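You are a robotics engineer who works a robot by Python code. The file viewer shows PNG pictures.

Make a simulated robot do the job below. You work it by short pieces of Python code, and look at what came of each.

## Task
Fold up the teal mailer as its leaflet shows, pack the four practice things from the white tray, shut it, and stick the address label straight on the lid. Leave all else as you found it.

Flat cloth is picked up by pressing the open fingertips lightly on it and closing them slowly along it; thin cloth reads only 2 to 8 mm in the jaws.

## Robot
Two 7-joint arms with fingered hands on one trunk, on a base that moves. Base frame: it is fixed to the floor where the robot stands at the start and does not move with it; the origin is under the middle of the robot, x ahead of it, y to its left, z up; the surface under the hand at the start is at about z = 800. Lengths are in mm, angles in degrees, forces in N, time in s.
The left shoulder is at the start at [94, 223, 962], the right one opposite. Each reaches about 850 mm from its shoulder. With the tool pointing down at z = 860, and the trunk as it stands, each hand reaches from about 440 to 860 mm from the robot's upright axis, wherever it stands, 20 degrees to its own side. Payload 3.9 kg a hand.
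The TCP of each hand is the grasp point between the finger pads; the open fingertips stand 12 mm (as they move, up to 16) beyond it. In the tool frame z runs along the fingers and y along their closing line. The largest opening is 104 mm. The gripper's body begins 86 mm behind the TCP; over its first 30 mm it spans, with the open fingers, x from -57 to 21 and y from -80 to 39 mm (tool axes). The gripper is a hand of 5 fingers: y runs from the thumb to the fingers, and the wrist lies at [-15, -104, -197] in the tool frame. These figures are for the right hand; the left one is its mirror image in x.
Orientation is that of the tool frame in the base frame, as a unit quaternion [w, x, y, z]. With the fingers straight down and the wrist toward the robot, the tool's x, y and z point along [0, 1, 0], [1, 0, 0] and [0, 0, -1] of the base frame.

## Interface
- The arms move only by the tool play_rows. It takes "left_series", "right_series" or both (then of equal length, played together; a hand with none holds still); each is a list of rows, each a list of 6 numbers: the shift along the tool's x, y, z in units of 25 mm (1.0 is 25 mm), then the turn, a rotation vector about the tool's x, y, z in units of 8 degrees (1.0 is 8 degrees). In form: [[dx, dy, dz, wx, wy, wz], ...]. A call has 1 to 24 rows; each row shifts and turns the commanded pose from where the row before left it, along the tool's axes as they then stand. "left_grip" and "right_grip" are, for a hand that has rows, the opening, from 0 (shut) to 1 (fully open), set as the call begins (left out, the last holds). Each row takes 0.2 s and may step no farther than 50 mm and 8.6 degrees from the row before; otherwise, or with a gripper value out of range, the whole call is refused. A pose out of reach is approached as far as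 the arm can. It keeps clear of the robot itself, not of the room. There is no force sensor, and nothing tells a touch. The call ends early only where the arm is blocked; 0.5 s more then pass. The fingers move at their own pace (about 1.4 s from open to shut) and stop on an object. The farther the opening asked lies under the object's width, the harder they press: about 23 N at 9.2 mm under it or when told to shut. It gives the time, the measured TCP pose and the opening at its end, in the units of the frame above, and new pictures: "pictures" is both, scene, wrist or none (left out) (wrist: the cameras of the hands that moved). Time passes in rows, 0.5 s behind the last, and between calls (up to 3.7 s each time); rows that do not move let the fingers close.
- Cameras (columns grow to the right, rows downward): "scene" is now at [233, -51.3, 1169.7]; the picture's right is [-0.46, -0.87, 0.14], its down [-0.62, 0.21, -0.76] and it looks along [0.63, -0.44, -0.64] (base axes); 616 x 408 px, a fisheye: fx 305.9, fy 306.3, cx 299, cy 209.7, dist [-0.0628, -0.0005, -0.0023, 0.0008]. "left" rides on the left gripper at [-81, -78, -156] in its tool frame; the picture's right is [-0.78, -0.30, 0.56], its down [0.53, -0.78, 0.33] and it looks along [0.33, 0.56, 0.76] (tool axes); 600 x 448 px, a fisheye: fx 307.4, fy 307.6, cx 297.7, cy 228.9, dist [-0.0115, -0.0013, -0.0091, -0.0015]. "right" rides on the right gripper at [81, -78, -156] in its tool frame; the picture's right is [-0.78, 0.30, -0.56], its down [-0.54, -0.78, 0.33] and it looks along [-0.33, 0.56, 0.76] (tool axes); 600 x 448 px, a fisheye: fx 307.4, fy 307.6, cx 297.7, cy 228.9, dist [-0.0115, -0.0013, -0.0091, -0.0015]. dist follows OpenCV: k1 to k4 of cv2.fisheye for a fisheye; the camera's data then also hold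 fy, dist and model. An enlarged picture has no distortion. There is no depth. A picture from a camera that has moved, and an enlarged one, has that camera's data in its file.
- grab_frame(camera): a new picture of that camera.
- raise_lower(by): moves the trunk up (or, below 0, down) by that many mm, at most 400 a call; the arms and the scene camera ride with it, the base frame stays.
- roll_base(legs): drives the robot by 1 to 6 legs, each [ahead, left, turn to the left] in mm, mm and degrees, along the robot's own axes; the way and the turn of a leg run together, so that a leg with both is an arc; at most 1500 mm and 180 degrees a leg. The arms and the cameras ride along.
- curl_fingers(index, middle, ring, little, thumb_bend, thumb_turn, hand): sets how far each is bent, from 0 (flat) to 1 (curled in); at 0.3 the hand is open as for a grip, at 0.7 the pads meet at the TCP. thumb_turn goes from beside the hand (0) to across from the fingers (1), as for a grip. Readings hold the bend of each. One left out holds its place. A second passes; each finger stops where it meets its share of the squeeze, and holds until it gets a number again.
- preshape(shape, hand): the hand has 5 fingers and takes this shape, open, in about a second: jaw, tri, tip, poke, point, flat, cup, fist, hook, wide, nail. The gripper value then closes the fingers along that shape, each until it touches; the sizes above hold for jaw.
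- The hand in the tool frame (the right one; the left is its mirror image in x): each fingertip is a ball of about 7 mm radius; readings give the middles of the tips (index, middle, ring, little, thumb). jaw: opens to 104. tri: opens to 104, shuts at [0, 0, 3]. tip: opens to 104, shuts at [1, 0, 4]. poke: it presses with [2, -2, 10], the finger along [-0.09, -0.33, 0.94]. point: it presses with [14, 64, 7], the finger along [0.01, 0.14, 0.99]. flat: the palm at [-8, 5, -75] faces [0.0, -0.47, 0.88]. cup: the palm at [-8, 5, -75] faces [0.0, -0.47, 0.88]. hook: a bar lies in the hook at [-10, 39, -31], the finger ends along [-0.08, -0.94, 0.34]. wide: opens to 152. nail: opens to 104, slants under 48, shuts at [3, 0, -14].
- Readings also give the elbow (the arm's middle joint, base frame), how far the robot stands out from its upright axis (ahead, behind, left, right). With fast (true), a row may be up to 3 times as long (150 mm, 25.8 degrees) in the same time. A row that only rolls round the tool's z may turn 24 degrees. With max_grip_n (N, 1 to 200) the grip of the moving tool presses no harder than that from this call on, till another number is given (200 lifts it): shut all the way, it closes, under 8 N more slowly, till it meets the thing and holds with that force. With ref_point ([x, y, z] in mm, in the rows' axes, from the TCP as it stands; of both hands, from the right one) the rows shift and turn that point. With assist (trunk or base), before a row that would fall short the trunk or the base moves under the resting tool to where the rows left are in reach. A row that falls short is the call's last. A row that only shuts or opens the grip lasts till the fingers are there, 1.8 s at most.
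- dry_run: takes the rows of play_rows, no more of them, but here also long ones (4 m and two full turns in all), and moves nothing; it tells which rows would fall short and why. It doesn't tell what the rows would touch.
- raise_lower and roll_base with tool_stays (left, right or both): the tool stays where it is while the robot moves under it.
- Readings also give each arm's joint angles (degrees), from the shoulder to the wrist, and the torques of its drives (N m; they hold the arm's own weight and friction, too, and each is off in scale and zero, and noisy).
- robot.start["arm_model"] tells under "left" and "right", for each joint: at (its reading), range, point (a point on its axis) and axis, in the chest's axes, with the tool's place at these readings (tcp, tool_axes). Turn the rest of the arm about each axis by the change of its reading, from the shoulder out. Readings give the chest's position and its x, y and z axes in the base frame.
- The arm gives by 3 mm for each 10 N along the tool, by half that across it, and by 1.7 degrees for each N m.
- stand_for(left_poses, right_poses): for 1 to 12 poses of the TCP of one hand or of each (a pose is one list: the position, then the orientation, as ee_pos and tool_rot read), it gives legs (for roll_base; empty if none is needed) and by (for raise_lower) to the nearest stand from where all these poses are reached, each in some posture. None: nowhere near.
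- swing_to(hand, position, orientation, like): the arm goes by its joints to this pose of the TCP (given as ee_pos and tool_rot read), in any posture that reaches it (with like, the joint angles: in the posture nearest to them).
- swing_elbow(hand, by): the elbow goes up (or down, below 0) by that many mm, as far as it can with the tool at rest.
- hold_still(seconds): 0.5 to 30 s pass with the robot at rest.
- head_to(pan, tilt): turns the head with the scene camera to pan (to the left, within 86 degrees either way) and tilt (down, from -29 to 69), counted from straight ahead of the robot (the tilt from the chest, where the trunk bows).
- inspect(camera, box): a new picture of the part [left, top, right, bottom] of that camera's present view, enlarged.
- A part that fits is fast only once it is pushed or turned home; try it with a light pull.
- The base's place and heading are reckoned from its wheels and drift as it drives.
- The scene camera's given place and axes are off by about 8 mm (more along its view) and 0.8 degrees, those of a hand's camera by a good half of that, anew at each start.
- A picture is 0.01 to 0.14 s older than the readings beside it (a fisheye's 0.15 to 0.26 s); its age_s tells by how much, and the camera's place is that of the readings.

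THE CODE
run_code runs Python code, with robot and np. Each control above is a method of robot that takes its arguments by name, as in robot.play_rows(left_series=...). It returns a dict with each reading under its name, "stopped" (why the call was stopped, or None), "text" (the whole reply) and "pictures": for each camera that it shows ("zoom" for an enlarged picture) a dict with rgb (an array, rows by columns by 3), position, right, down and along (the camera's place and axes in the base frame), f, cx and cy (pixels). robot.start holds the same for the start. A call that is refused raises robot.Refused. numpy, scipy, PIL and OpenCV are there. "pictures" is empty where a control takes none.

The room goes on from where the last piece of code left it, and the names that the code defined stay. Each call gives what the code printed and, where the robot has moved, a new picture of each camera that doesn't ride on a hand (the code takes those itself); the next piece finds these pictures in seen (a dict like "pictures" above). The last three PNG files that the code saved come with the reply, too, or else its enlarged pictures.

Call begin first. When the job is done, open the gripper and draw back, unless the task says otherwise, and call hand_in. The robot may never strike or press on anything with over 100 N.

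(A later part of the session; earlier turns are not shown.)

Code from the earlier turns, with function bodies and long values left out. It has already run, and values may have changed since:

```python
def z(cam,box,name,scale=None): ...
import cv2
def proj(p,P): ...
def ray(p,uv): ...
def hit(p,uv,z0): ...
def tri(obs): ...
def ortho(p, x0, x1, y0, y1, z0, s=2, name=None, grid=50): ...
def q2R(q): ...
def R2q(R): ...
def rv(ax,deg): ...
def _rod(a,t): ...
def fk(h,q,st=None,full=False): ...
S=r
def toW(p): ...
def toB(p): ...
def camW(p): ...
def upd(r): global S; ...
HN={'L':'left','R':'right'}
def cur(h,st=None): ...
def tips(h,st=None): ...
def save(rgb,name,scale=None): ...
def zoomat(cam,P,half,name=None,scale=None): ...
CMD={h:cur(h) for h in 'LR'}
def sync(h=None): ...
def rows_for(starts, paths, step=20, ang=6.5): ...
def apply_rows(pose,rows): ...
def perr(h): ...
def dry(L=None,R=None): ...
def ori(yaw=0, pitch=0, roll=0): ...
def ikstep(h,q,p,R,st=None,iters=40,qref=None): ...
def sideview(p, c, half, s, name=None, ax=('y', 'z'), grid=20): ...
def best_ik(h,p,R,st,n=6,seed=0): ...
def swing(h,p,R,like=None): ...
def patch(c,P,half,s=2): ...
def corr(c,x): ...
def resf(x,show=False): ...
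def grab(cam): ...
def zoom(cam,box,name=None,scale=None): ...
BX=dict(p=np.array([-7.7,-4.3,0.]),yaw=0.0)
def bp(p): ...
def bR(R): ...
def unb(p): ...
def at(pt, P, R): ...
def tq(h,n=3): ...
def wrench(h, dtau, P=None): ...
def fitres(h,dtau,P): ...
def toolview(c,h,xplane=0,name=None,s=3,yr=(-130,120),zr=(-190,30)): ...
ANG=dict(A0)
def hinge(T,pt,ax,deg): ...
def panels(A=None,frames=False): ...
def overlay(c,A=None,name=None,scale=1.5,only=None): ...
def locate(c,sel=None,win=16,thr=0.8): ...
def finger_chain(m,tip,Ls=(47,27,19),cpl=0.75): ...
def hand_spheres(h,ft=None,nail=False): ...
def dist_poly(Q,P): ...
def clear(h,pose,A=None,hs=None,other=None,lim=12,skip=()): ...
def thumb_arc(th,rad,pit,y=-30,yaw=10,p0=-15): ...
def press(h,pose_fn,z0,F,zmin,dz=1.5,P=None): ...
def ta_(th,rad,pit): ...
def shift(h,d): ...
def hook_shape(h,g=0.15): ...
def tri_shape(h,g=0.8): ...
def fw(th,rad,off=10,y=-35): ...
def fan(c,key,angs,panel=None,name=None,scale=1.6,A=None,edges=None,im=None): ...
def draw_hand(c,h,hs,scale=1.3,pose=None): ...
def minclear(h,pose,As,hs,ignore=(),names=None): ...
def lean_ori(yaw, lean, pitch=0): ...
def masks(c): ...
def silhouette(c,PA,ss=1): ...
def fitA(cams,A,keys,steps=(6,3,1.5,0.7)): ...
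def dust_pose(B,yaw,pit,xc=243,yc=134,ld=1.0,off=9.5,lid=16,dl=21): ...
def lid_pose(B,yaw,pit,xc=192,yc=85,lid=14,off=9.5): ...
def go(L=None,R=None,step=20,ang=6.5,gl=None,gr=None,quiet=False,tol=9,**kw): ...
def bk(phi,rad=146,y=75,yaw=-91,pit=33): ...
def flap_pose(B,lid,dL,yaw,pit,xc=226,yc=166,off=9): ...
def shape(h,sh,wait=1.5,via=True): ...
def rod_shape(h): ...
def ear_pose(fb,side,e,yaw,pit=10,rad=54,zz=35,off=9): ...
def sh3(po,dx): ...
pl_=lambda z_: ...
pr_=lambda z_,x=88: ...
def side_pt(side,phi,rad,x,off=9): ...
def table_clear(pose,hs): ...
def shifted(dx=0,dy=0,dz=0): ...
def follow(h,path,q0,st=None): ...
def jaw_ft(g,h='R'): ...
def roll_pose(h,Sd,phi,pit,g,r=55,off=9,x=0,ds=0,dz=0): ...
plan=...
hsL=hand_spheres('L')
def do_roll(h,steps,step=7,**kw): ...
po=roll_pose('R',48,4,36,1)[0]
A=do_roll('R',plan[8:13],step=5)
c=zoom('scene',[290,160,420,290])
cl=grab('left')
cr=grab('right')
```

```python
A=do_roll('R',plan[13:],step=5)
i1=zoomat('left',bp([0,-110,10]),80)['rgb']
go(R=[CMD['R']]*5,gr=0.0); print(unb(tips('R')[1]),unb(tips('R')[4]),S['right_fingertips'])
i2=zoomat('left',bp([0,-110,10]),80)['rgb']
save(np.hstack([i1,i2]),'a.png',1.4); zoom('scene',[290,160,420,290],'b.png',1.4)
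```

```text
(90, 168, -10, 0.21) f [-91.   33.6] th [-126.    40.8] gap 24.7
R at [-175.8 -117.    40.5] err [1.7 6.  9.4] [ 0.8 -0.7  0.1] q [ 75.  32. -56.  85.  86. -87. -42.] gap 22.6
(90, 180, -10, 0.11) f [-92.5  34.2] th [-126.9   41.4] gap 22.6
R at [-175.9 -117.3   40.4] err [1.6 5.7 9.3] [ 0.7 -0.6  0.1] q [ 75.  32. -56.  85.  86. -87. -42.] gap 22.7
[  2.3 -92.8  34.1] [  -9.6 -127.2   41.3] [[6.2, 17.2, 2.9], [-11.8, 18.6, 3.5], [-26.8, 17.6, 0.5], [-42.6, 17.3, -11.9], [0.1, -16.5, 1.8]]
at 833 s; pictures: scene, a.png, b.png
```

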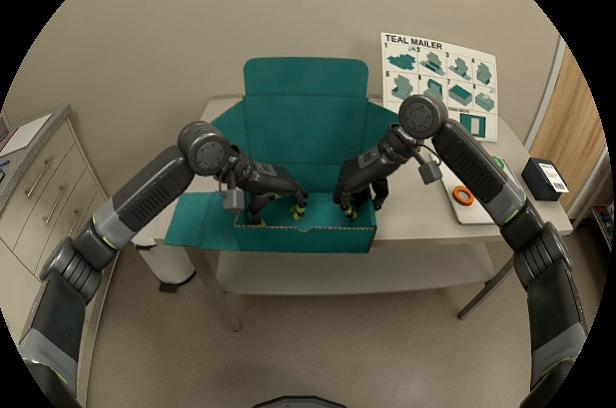

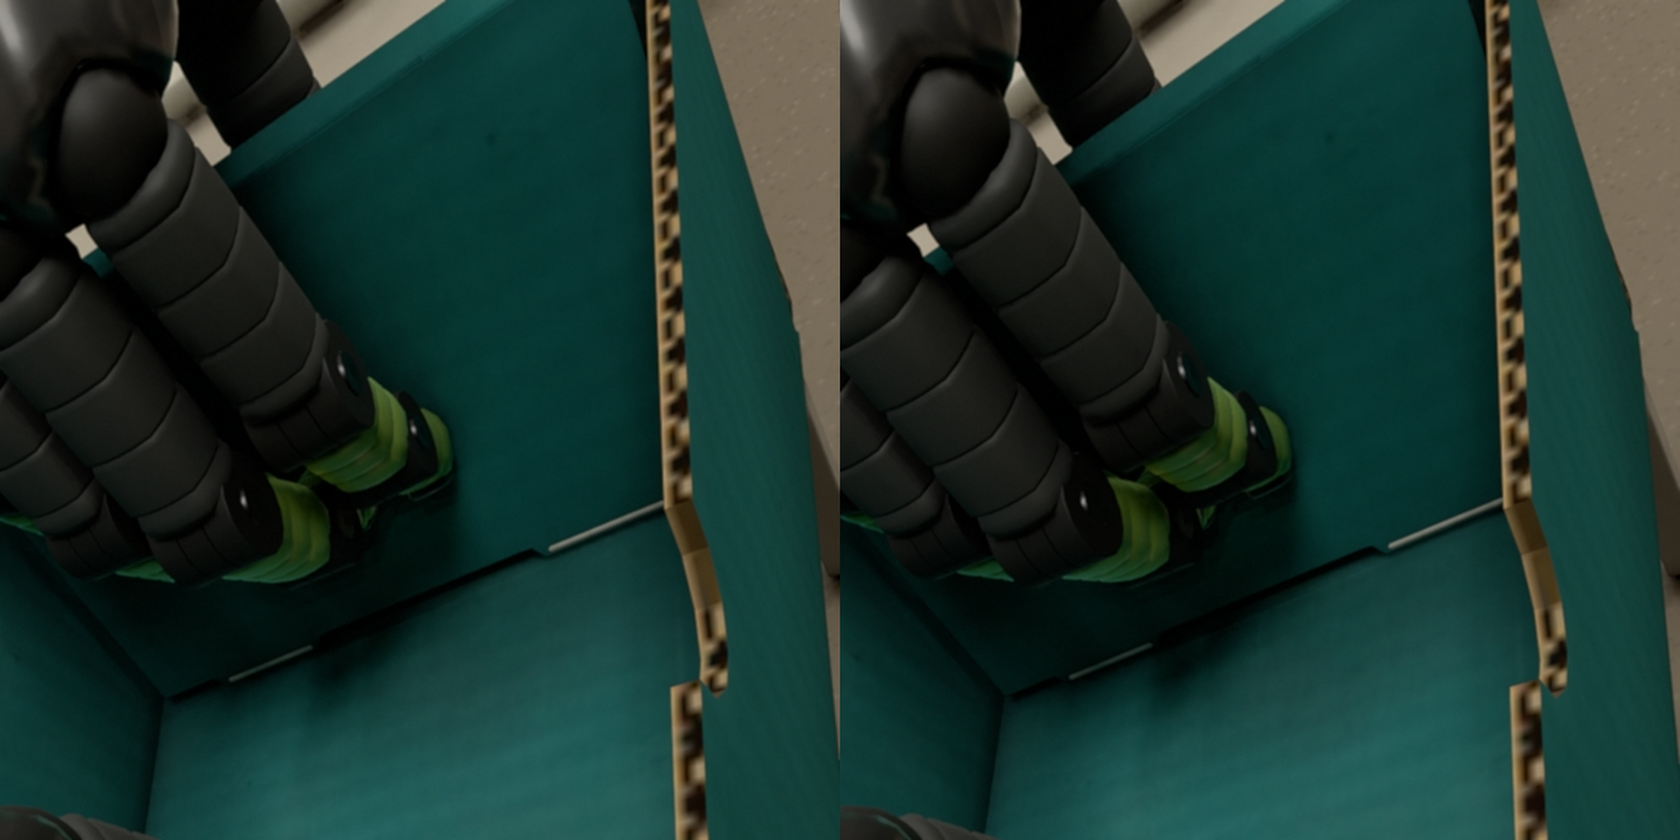

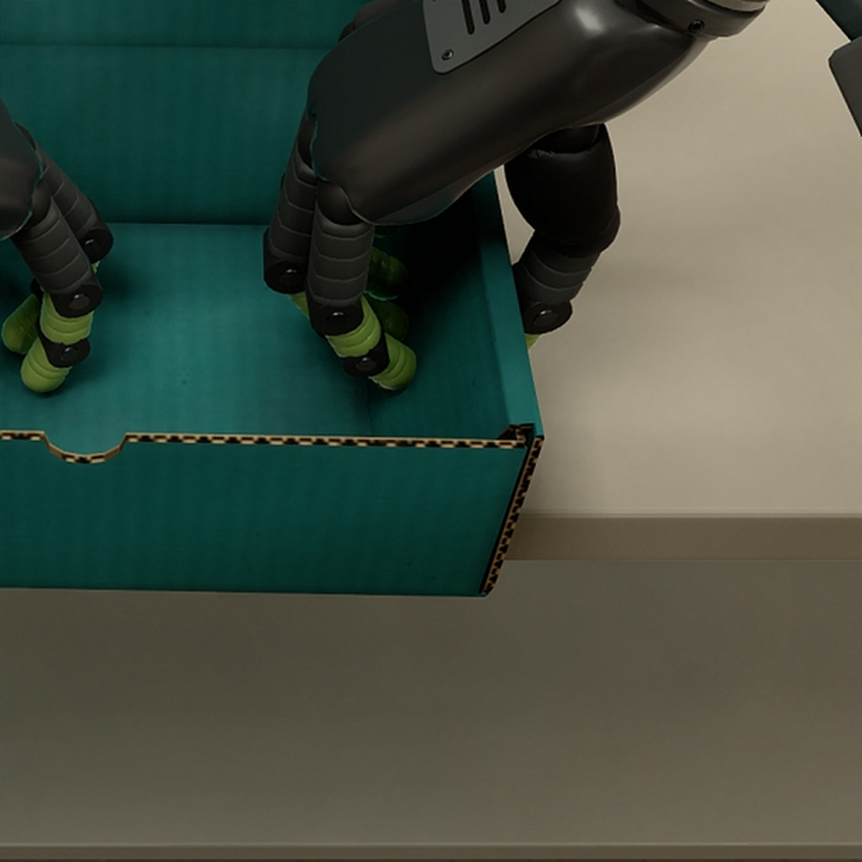

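```python
for dz,dy in((9,3),(3,0),(3,0)):
    go(R=[shift('R',[0,dy,dz])]*3,step=3,quiet=True,tol=20); print(perr('R')[0],unb(tips('R')[1]),unb(tips('R')[4]),S['right_finger_gap'])
    if S['right_finger_gap']<13: break
i2=zoomat('left',bp([0,-110,10]),80)['rgb']
save(np.hstack([i2,zoom('scene',[290,160,420,290])['rgb'][:600,:600]]),'a.png',1.4)
```

```text
[1.3 0.4 0.6] [  0.8 -95.9  34.9] [ -10.7 -127.1   41.3] 21.3
[ 1.7  0.6 -1. ] [  1.1 -97.6  36.3] [  -9.4 -124.8   42.5] 17.3
[ 1.4 -1.9 -3.3] [   0.8 -101.2   36.7] [  -9.9 -126.3   43.2] 15.6
at 836 s; pictures: scene, a.png
```

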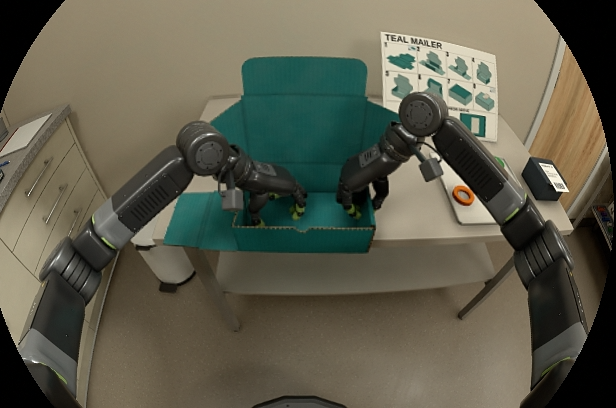

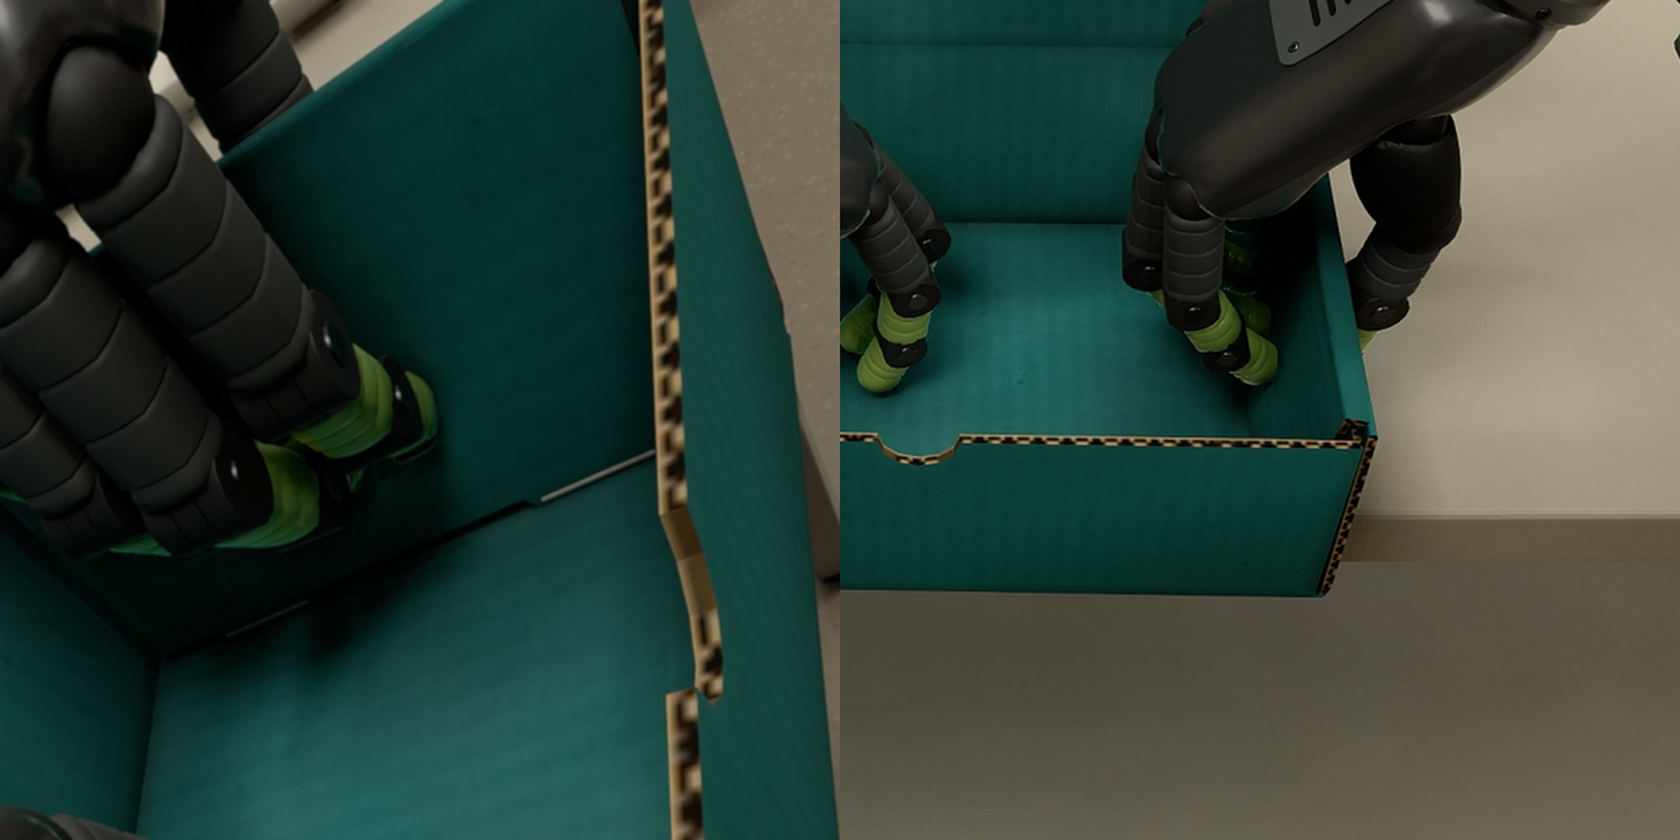

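```python
import inspect as _insp
print(S.keys())
print('R',cur('R'),'\nL',cur('L'))
print('tipsR box',[np.round(unb(t),1) for t in tips('R')])
print('tipsL box',[np.round(unb(t),1) for t in tips('L')])
print(BX,ANG)
print(plan)
c=grab('scene'); cl=grab('left'); cr=grab('right')
save(np.hstack([cl['rgb'],cr['rgb']]),'w.png')
```

```text
dict_keys(['stopped', 'text', 'time', 'left_ee_pos', 'left_tool_rot', 'left_finger_gap', 'left_shape', 'left_bend', 'left_fingertips', 'left_joint angles', 'left_joint torques', 'left_elbow', 'right_ee_pos', 'right_tool_rot', 'right_finger_gap', 'right_shape', 'right_bend', 'right_fingertips', 'right_joint angles', 'right_joint torques', 'right_elbow', "right joints allow a turn about the tool's z of", 'trunk travel left (down, up)', 'robot x, y, heading', 'stands out', 'chest position', 'chest axes', 'head pan, tilt', 'pictures'])
R (array([-176.2, -121.9,   42.8]), array([[-1. ,  0. , -0. ],
       [ 0. ,  1. , -0.2],
       [ 0. , -0.2, -1. ]])) 
L (array([-170.7,   43.1,   14.7]), array([[ 0.9,  0.4,  0. ],
       [ 0.4, -0.9, -0. ],
       [-0. ,  0. , -1. ]]))
tipsR box [array([ -15.5, -101.9,   37.5]), array([   0.8, -101.2,   36.7]), array([  18.3, -100.8,   41.6]), array([ 32.8, -98.8,  52.1]), array([  -9.9, -126.3,   43.2])]
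tipsL box [array([-1.5, 15.8, 11.4]), array([16. , 22.2, 12. ]), array([12.2, 66.7, 70.6]), array([22. , 72.9, 77.6]), array([-23.4,  83.5,  11.5])]
{'p': array([-164.1,   -6.9,    0. ]), 'yaw': -1.2000000000000002} {'F': 88, 'B': 83.5, 'eFL': 96, 'eFR': 97, 'eBL': 95, 'eBR': 95, 'SL': 0, 'SR': 58, 'TL': 0, 'TR': 2, 'IL': 0, 'IR': 2, 'lid': 2, 'tuck': 4, 'dL': 35, 'dR': 0}
[(50, 4, 40, 1), (62, 6, 42, 1), (76, 12, 44, 1), (90, 20, 44, 1), (90, 40, 40, 1), (90, 60, 33, 0.9), (90, 75, 28, 0.78), (90, 90, 22, 0.62), (90, 105, 13, 0.56), (90, 120, 5, 0.51), (90, 132, -1, 0.46), (90, 144, -6, 0.39), (90, 156, -9, 0.31), (90, 168, -10, 0.21), (90, 180, -10, 0.11)]
at 837 s; pictures: w.png
```

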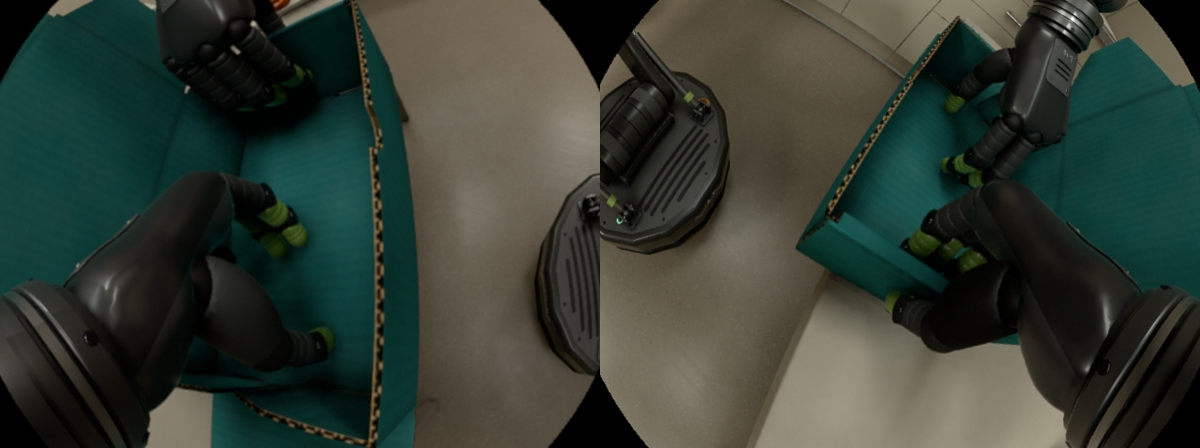

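```python
ANG.update(SR=90,TR=90,IR=88)
z=zoomat('left',bp([-20,-108,15]),70,'z1.png')
z2=zoomat('right',bp([-55,-115,60]),70,'z2.png')
c=grab('scene'); save(c['rgb'],'s.png')
print(S['right_finger_gap'],S['right_bend'],perr('R'),perr('L'))
print(CMD)
```

```text
15.6 [0.66, 0.65, 0.66, 0.67, 0.65, 1.0] (array([ 1.4, -1.9, -3.3]), array([-0.1,  0.1,  0. ])) (array([ 1.9, -0.9,  7.7]), array([-0.2, -0.1,  0. ]))
{'L': (array([-172.6,   44. ,    7. ]), array([[ 0.9,  0.4, -0. ],
       [ 0.4, -0.9,  0. ],
       [ 0. ,  0. , -1. ]])), 'R': (array([-177.5, -120. ,   46.1]), array([[-1. ,  0. , -0. ],
       [ 0. ,  1. , -0.2],
       [ 0. , -0.2, -1. ]]))}
at 837 s; pictures: z1.png, z2.png, s.png
```

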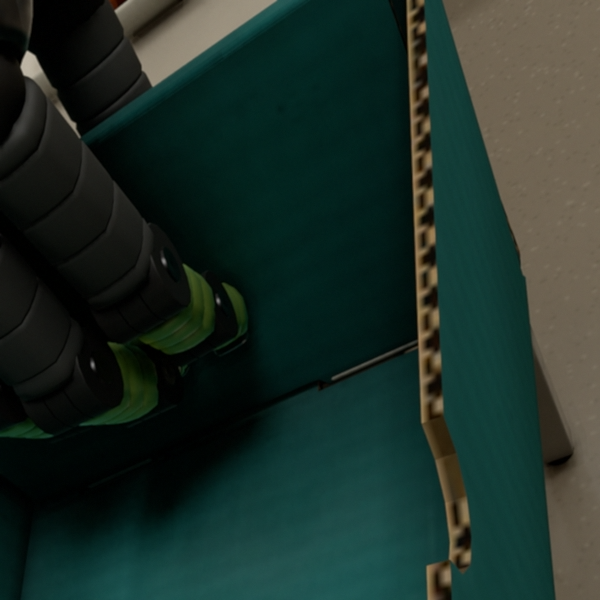

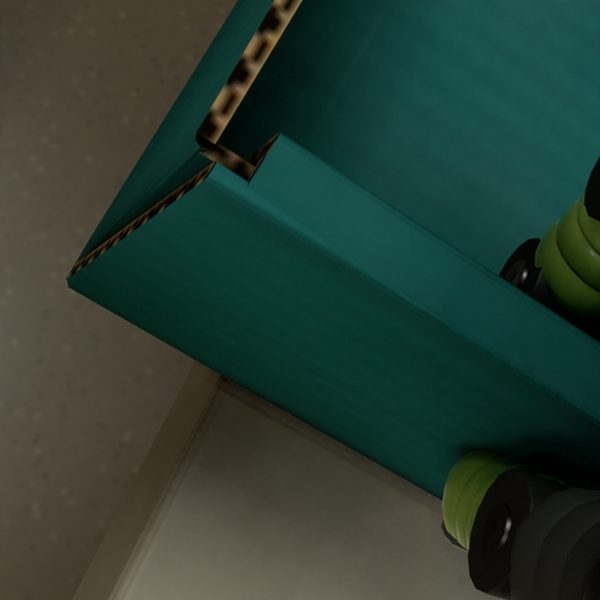

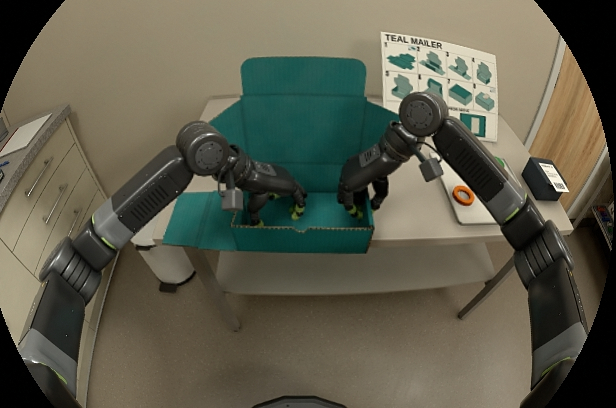

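```python
z=zoomat('left',bp([-40,-112,4]),28,'z1.png')
z2=zoomat('left',bp([40,-112,4]),32,'z2.png')
import PIL.Image as I
a=z2['rgb'].astype(float); save(np.clip(a*3,0,255).astype(np.uint8),'z2.png')
a=z['rgb'].astype(float); save(np.clip(a*2.2,0,255).astype(np.uint8),'z1.png')
print(z['position'], unb(z['position']) if 'position' in z else None)
print(z.keys())
```

```text
[-270.5   84.7  171.9] [-108.3   89.4  171.9]
dict_keys(['position', 'right', 'down', 'along', 'f', 'cx', 'cy', 'age_s', 'rgb'])
at 837 s; pictures: z2.png, z1.png
```

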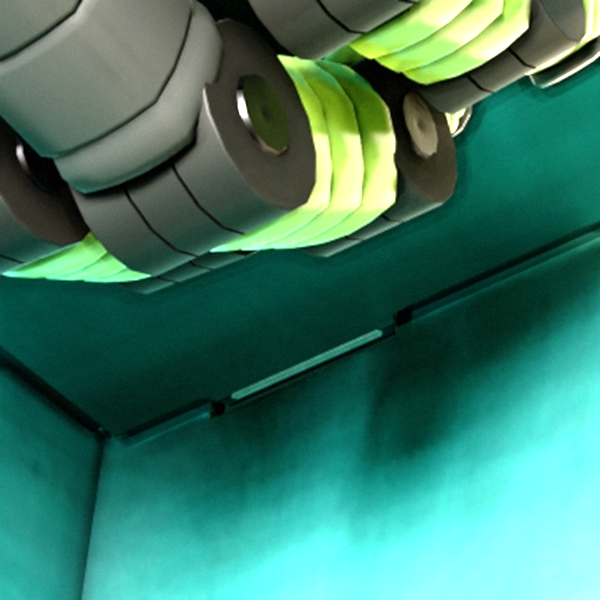

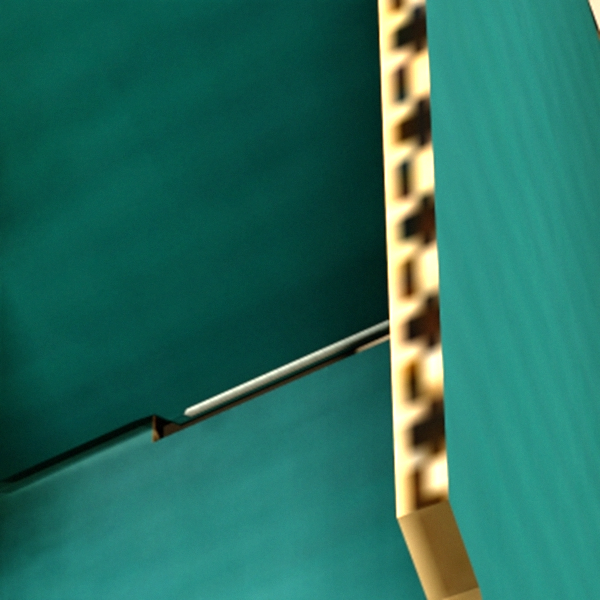

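```python
z=zoomat('scene',bp([0,275,2]),75,'z1.png')
zz=zoomat('left',bp([-40,-112,4]),28)
for px in [(187,413),(390,325),(160,440),(390,347),(155,417),(0,480)]:
    print(px,[np.round(unb(hit(zz,px,zv)),1) for zv in (0,3,5)])
```

```text
(187, 413) [array([ -26.2, -110.5,    0. ]), array([ -27.7, -107. ,    3. ]), array([ -28.6, -104.7,    5. ])]
(390, 325) [array([ -49.6, -110.3,    0. ]), array([ -50.6, -106.8,    3. ]), array([ -51.3, -104.5,    5. ])]
(160, 440) [array([ -22.9, -108.3,    0. ]), array([ -24.4, -104.9,    3. ]), array([ -25.4, -102.6,    5. ])]
(390, 347) [array([ -49.5, -107.2,    0. ]), array([ -50.5, -103.8,    3. ]), array([ -51.2, -101.5,    5. ])]
(155, 417) [array([ -22.3, -112. ,    0. ]), array([ -23.8, -108.5,    3. ]), array([ -24.8, -106.2,    5. ])]
(0, 480) [array([  -2.3, -113. ,    0. ]), array([  -4.2, -109.4,    3. ]), array([  -5.4, -107.1,    5. ])]
at 837 s; pictures: z1.png
```

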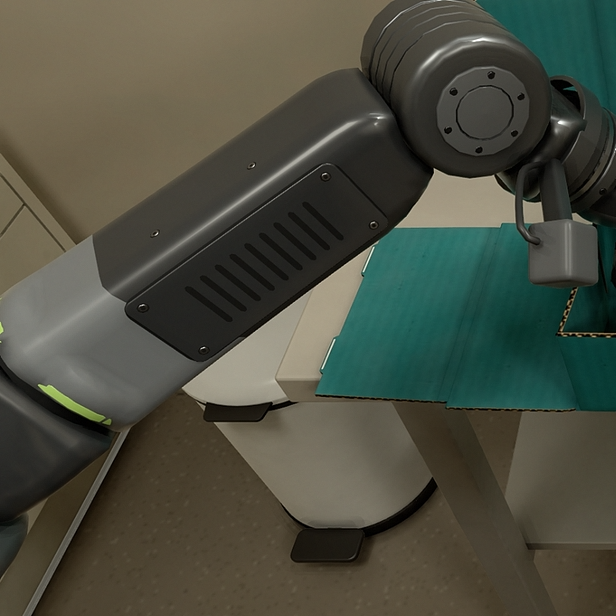

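```python
z=zoomat('scene',bp([-40,283,2]),26,'z1.png')
```

```text
at 837 s; pictures: z1.png
```

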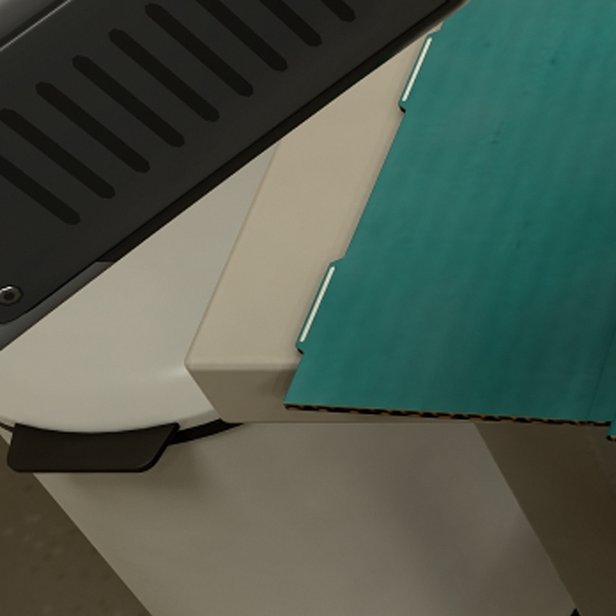

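```python
p,R=CMD['R']
go(R=(p+np.array([0,0,-6.]),R),step=2)
print(S['right_finger_gap'],perr('R'))
z=zoomat('left',bp([-20,-110,4]),40)
save(np.clip(z['rgb']*2.2,0,255).astype(np.uint8),'z1.png')
```

```text
R at [-176.6 -120.8   40.9] err [ 0.9 -0.8  0.8] [ 0.2 -0.1 -0.1] q [ 75.  32. -56.  85.  86. -88. -42.] gap 10.2
10.2 (array([ 0.9, -0.8,  0.8]), array([ 0.2, -0.1, -0.1]))
at 838 s; pictures: scene, z1.png
```

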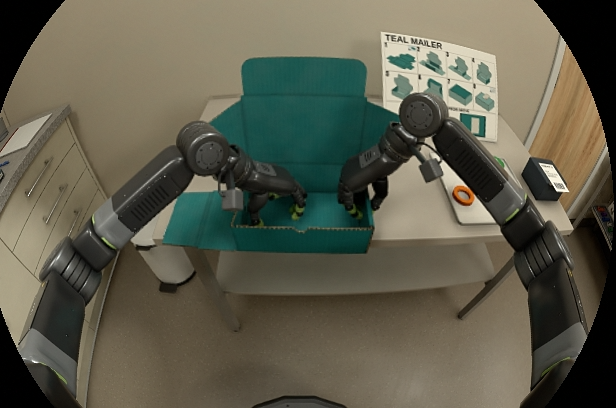

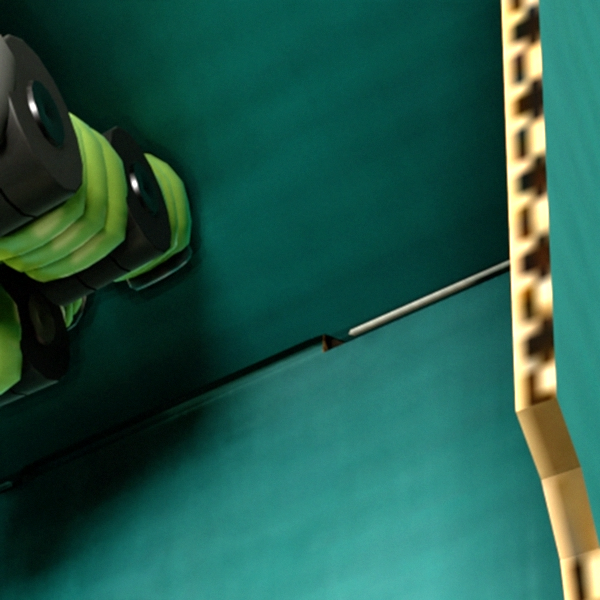

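```python
p,R=CMD['R']
go(R=(p+np.array([0,0,-5.]),R),step=2)
print(S['right_finger_gap'],perr('R'))
z=zoomat('left',bp([-20,-110,4]),40)
a=np.clip(z['rgb']*2.2,0,255).astype(np.uint8)
p,R=CMD['R']
go(R=(p+np.array([0,0,4.]),R),step=2)
go(R=CMD['R'],gr=0.3)
upd(robot.hold_still(seconds=1))
z=zoomat('left',bp([-20,-110,4]),40)
b=np.clip(z['rgb']*2.2,0,255).astype(np.uint8)
print(S['right_finger_gap'],[np.round(unb(t),1) for t in tips('R')])
save(np.hstack([a,b]),'z1.png')
```

```text
R at [-176.7 -120.6   40.7] err [ 0.8 -0.6  5.6] [ 0.3 -0.2 -0.1] q [ 75.  32. -56.  85.  86. -88. -42.] gap 10.9
10.9 (array([ 0.8, -0.6,  5.6]), array([ 0.3, -0.2, -0.1]))
R at [-176.7 -120.6   41.1] err [ 0.8 -0.6  2. ] [ 0.1 -0.1 -0.1] q [ 75.  32. -56.  85.  86. -88. -42.] gap 10.9
R at [-175.8 -120.8   38.4] err [ 1.8 -0.8 -0.7] [-0.  -0.1 -0.1] q [ 75.  32. -56.  85.  86. -88. -42.] gap 32.5
32.5 [array([-15.1, -93.6,  30.6]), array([  1.4, -91.9,  31.2]), array([ 17.5, -91.2,  34.2]), array([ 32.8, -87. ,  45.7]), array([ -10. , -137.7,   39.3])]
at 842 s; pictures: scene, z1.png
```

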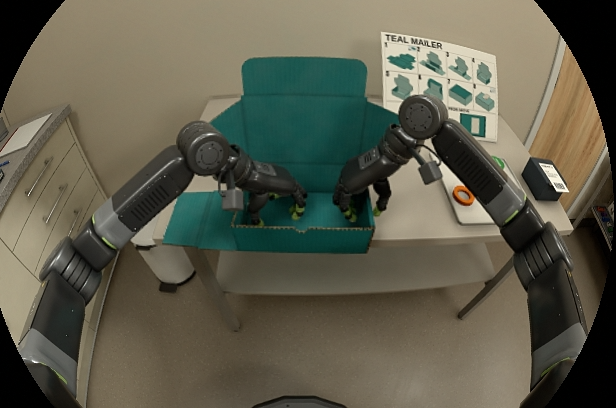

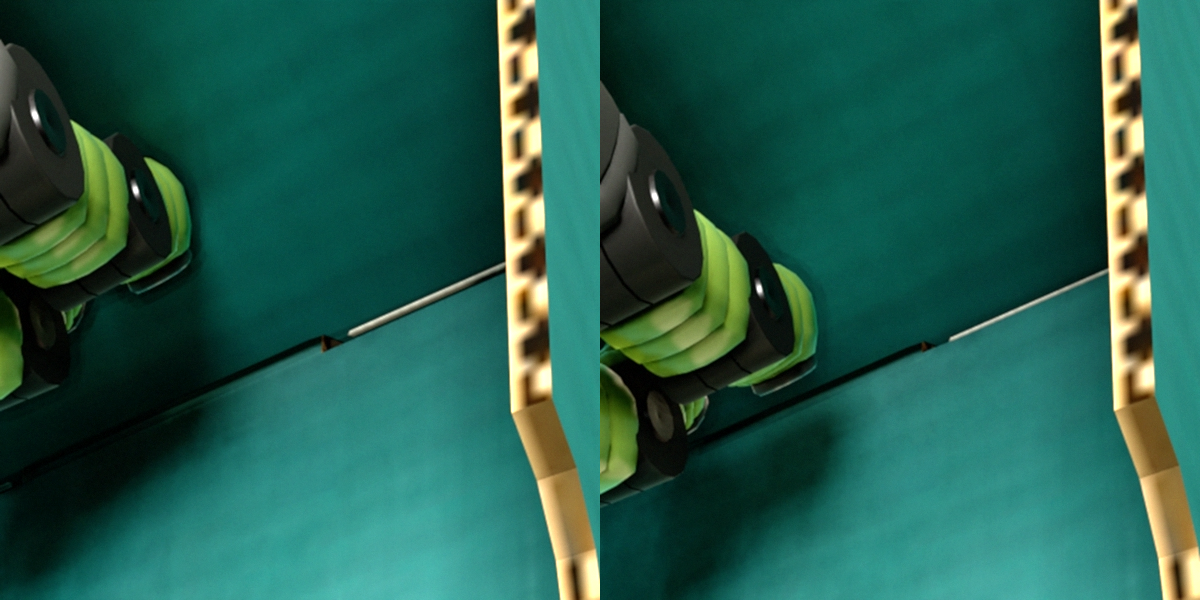

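```python
go(R=CMD['R'],gr=0.5)
upd(robot.hold_still(seconds=0.6))
p,R=CMD['R']
go(R=(p+np.array([0,0,75.]),R),step=12)
z=zoomat('left',bp([0,-110,25]),85)
b=np.clip(z['rgb']*1.8,0,255).astype(np.uint8)
cr=grab('right')
save(np.hstack([b[:448],cr['rgb']]),'z1.png'); save(b,'z2.png')
```

```text
R at [-175.7 -120.5   38.2] err [ 1.8 -0.6 -0.9] [ 0.1 -0.  -0.2] q [ 75.  32. -56.  85.  86. -88. -42.] gap 51.9
R at [-177.1 -120.3  114.6] err [ 0.4 -0.3  0.5] [ 0.1 -0.  -0.2] q [ 83.  31. -55.  84.  91. -94. -38.] gap 51.9
at 846 s; pictures: scene, z1.png, z2.png
```

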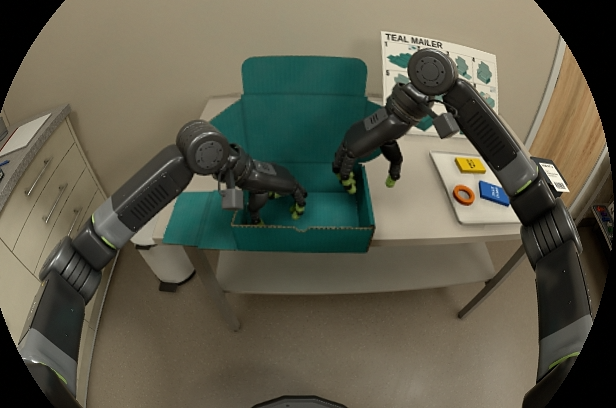

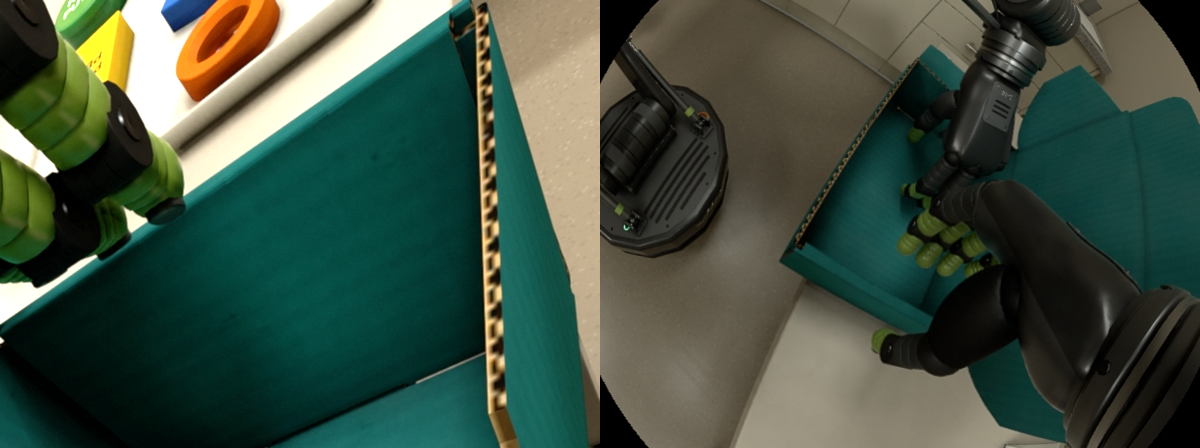

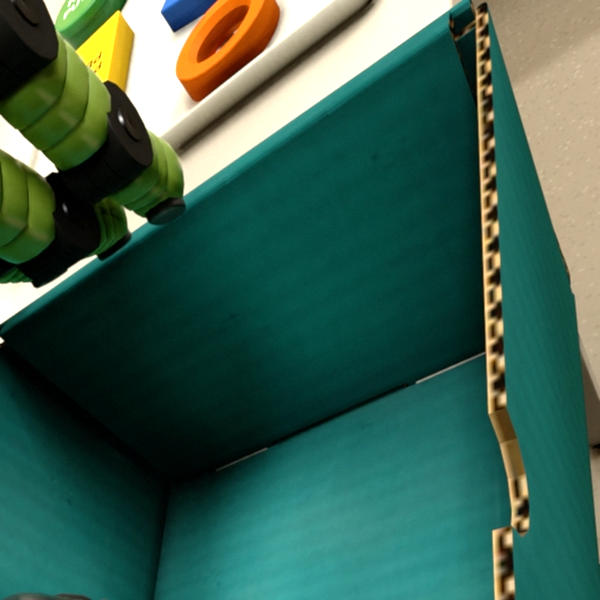

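```python
ANG.update(SR=90,TR=90,IR=89)
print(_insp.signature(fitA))
c=grab('scene'); cl=grab('left'); cr=grab('right')
z=zoomat('scene',bp([0,0,110]),230)
overlay(z,ANG,'o1.png',1.5)
overlay(cr,ANG,'o2.png',1.8)
overlay(cl,ANG,'o3.png',1.8)
P=panels(ANG)
for k,v in P.items(): print(k,np.round([unb(x) for x in v],0).tolist())
```

```text
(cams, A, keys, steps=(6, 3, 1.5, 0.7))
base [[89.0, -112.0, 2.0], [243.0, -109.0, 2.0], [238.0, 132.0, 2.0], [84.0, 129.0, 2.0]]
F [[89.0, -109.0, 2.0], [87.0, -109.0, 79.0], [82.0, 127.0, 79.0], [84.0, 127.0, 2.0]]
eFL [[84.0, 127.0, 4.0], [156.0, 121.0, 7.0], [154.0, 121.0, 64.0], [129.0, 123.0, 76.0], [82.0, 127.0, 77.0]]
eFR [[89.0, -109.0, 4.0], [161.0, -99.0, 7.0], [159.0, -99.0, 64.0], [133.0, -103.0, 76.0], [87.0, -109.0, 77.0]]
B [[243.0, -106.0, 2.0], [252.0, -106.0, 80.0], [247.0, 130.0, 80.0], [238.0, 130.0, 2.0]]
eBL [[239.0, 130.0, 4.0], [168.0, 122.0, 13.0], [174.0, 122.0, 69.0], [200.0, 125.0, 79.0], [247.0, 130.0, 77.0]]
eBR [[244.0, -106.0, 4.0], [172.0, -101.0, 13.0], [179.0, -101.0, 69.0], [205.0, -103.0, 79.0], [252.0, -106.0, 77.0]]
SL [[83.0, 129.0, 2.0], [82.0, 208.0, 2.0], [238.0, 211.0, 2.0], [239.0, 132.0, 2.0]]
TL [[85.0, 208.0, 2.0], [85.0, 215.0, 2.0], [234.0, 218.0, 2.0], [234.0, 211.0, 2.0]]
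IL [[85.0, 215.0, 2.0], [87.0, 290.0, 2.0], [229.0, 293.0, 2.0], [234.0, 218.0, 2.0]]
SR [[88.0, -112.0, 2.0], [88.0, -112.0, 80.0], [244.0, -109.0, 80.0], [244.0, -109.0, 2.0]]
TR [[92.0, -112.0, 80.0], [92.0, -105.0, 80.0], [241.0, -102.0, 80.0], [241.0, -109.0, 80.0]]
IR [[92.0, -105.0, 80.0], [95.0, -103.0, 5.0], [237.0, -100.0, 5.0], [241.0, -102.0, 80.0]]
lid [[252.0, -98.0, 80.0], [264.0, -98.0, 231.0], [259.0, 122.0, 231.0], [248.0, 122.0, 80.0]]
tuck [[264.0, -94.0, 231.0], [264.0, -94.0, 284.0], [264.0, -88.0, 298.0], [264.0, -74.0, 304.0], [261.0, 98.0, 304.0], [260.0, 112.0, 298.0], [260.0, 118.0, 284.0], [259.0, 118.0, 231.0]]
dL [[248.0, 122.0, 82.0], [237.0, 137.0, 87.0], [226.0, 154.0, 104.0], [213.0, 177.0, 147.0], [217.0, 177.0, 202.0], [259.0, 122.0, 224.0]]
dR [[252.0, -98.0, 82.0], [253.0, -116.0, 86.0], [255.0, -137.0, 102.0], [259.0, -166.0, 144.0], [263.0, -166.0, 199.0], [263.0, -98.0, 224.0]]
at 846 s; pictures: o1.png, o2.png, o3.png
```

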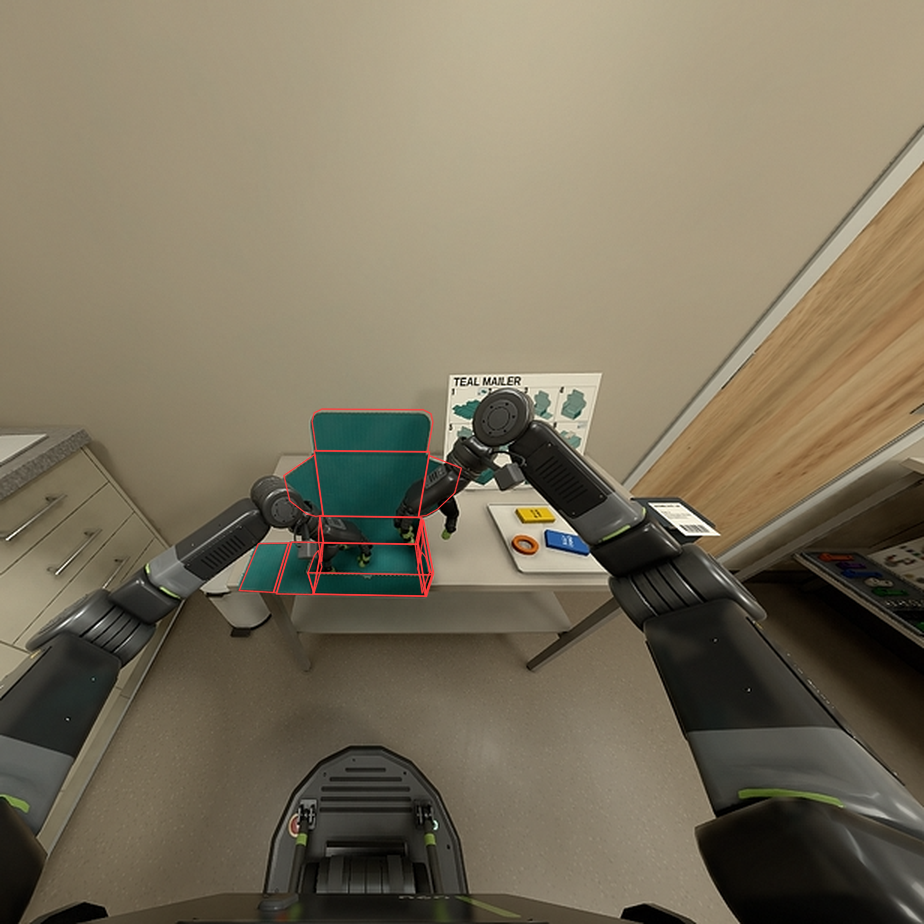

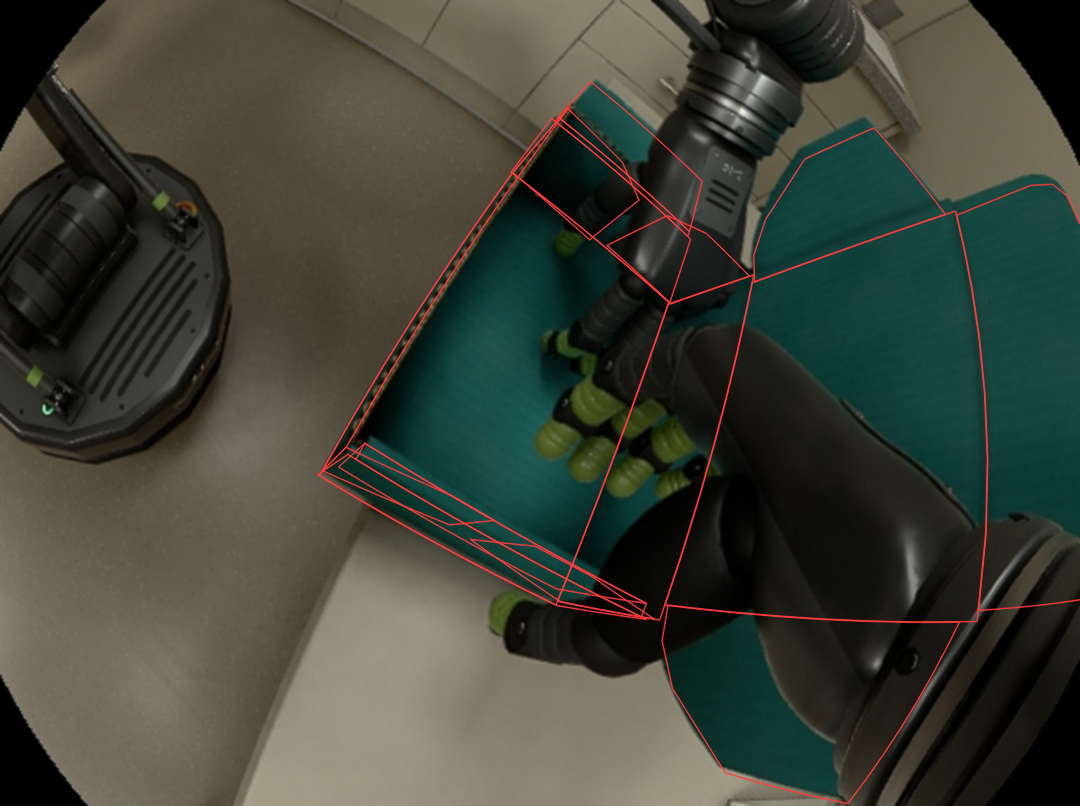

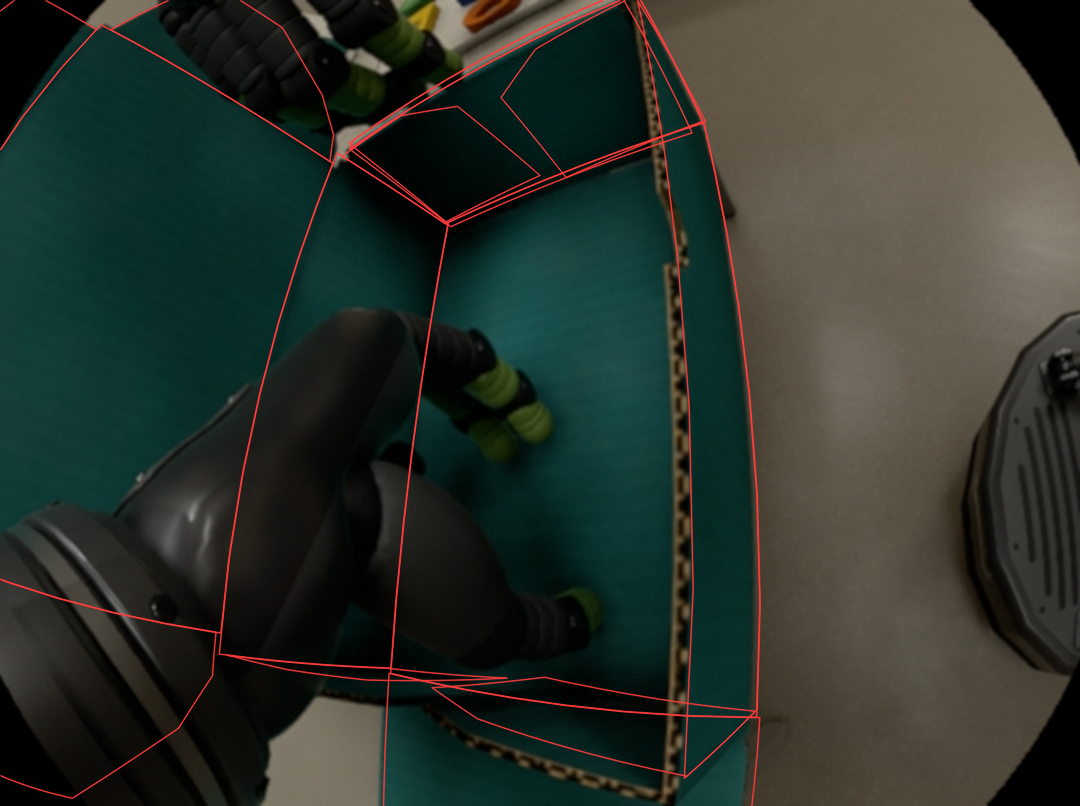

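```python
p,R=CMD['L']
go(L=(p+np.array([0,0,20.]),R),step=8)
p,R=CMD['L']
go(L=(p+np.array([-10,-10,110.]),R),step=20)
p,R=CMD['L']
print(dry(L=(p+np.array([-70,40,0.]),R)))
c=grab('scene'); cl=grab('left'); cr=grab('right')
z=zoom('scene',[140,40,420,280],None)
print(z['rgb'].shape)
r=fitA([z,cr,cl],ANG,['x','y','yaw','F','B','lid','dL','dR','eFL','eBL'])
print(r,BX,ANG)
```

```text
L at [-169.6   45.1   27.5] err [3.  1.1 0.5] [0.1 0.  0.1] q [ 70.  29. -58.  93.  74. -72. -13.] gap 56.3
L at [-180.2   32.6  135.6] err [ 2.3 -1.4 -1.4] [0.1 0.  0.1] q [ 82.  26. -54.  94.  80. -82.  -6.] gap 56.4
every row is in reach
left fingertips at the last pose, as now bent (base frame): [[558.0, 165.0, 932.0], [576.0, 166.0, 933.0], [591.0, 208.0, 991.0], [602.0, 210.0, 998.0], [564.0, 237.0, 933.0]]
(616, 616, 3)
{'F': 87.3, 'B': 78.2, 'lid': 12.9, 'dL': 47.8, 'dR': 11.3, 'eFL': 102.0, 'eBL': 93.5} [-163.3   -4.3] -1.2 cost 7008
{'F': 87.3, 'B': 78.2, 'eFL': 102.0, 'eFR': 97, 'eBL': 93.5, 'eBR': 95, 'SL': 0, 'SR': 90, 'TL': 0, 'TR': 90, 'IL': 0, 'IR': 89, 'lid': 12.879999999999999, 'tuck': 4, 'dL': 47.8, 'dR': 11.3} {'p': array([-163.3,   -4.3,    0. ]), 'yaw': -1.2000000000000002} {'F': 88, 'B': 83.5, 'eFL': 96, 'eFR': 97, 'eBL': 95, 'eBR': 95, 'SL': 0, 'SR': 90, 'TL': 0, 'TR': 90, 'IL': 0, 'IR': 89, 'lid': 2, 'tuck': 4, 'dL': 35, 'dR': 0}
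at 849 s; pictures: scene, 1082_zoom.png
```

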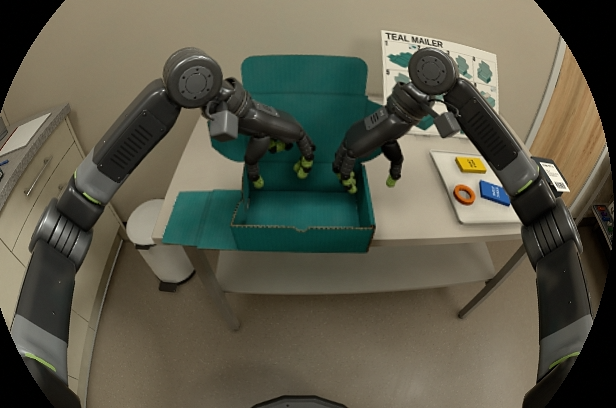

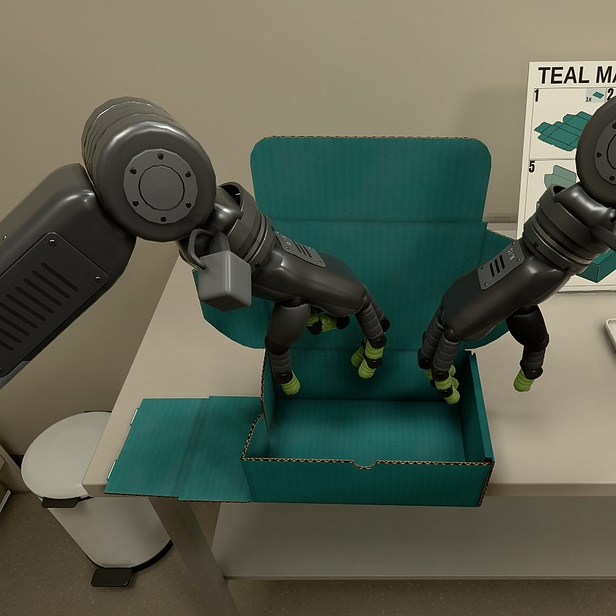

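```python
A2=r
p,R=CMD['L']
go(L=(p+np.array([-110,60,0.]),R),step=25)
cl=grab('left'); cr=grab('right')
z=zoom('scene',[140,40,420,280],None)
overlay(z,A2,'o1.png',1.6)
overlay(cl,A2,'o2.png',1.8)
overlay(cr,A2,'o3.png',1.8)
```

```text
L at [-290.    94.7  136.6] err [ 2.6  0.7 -0.4] [-0.   0.   0.2] q [ 75.  43. -48. 122.  85. -84.   5.] gap 56.4
at 850 s; pictures: scene, o1.png, o2.png, o3.png
```

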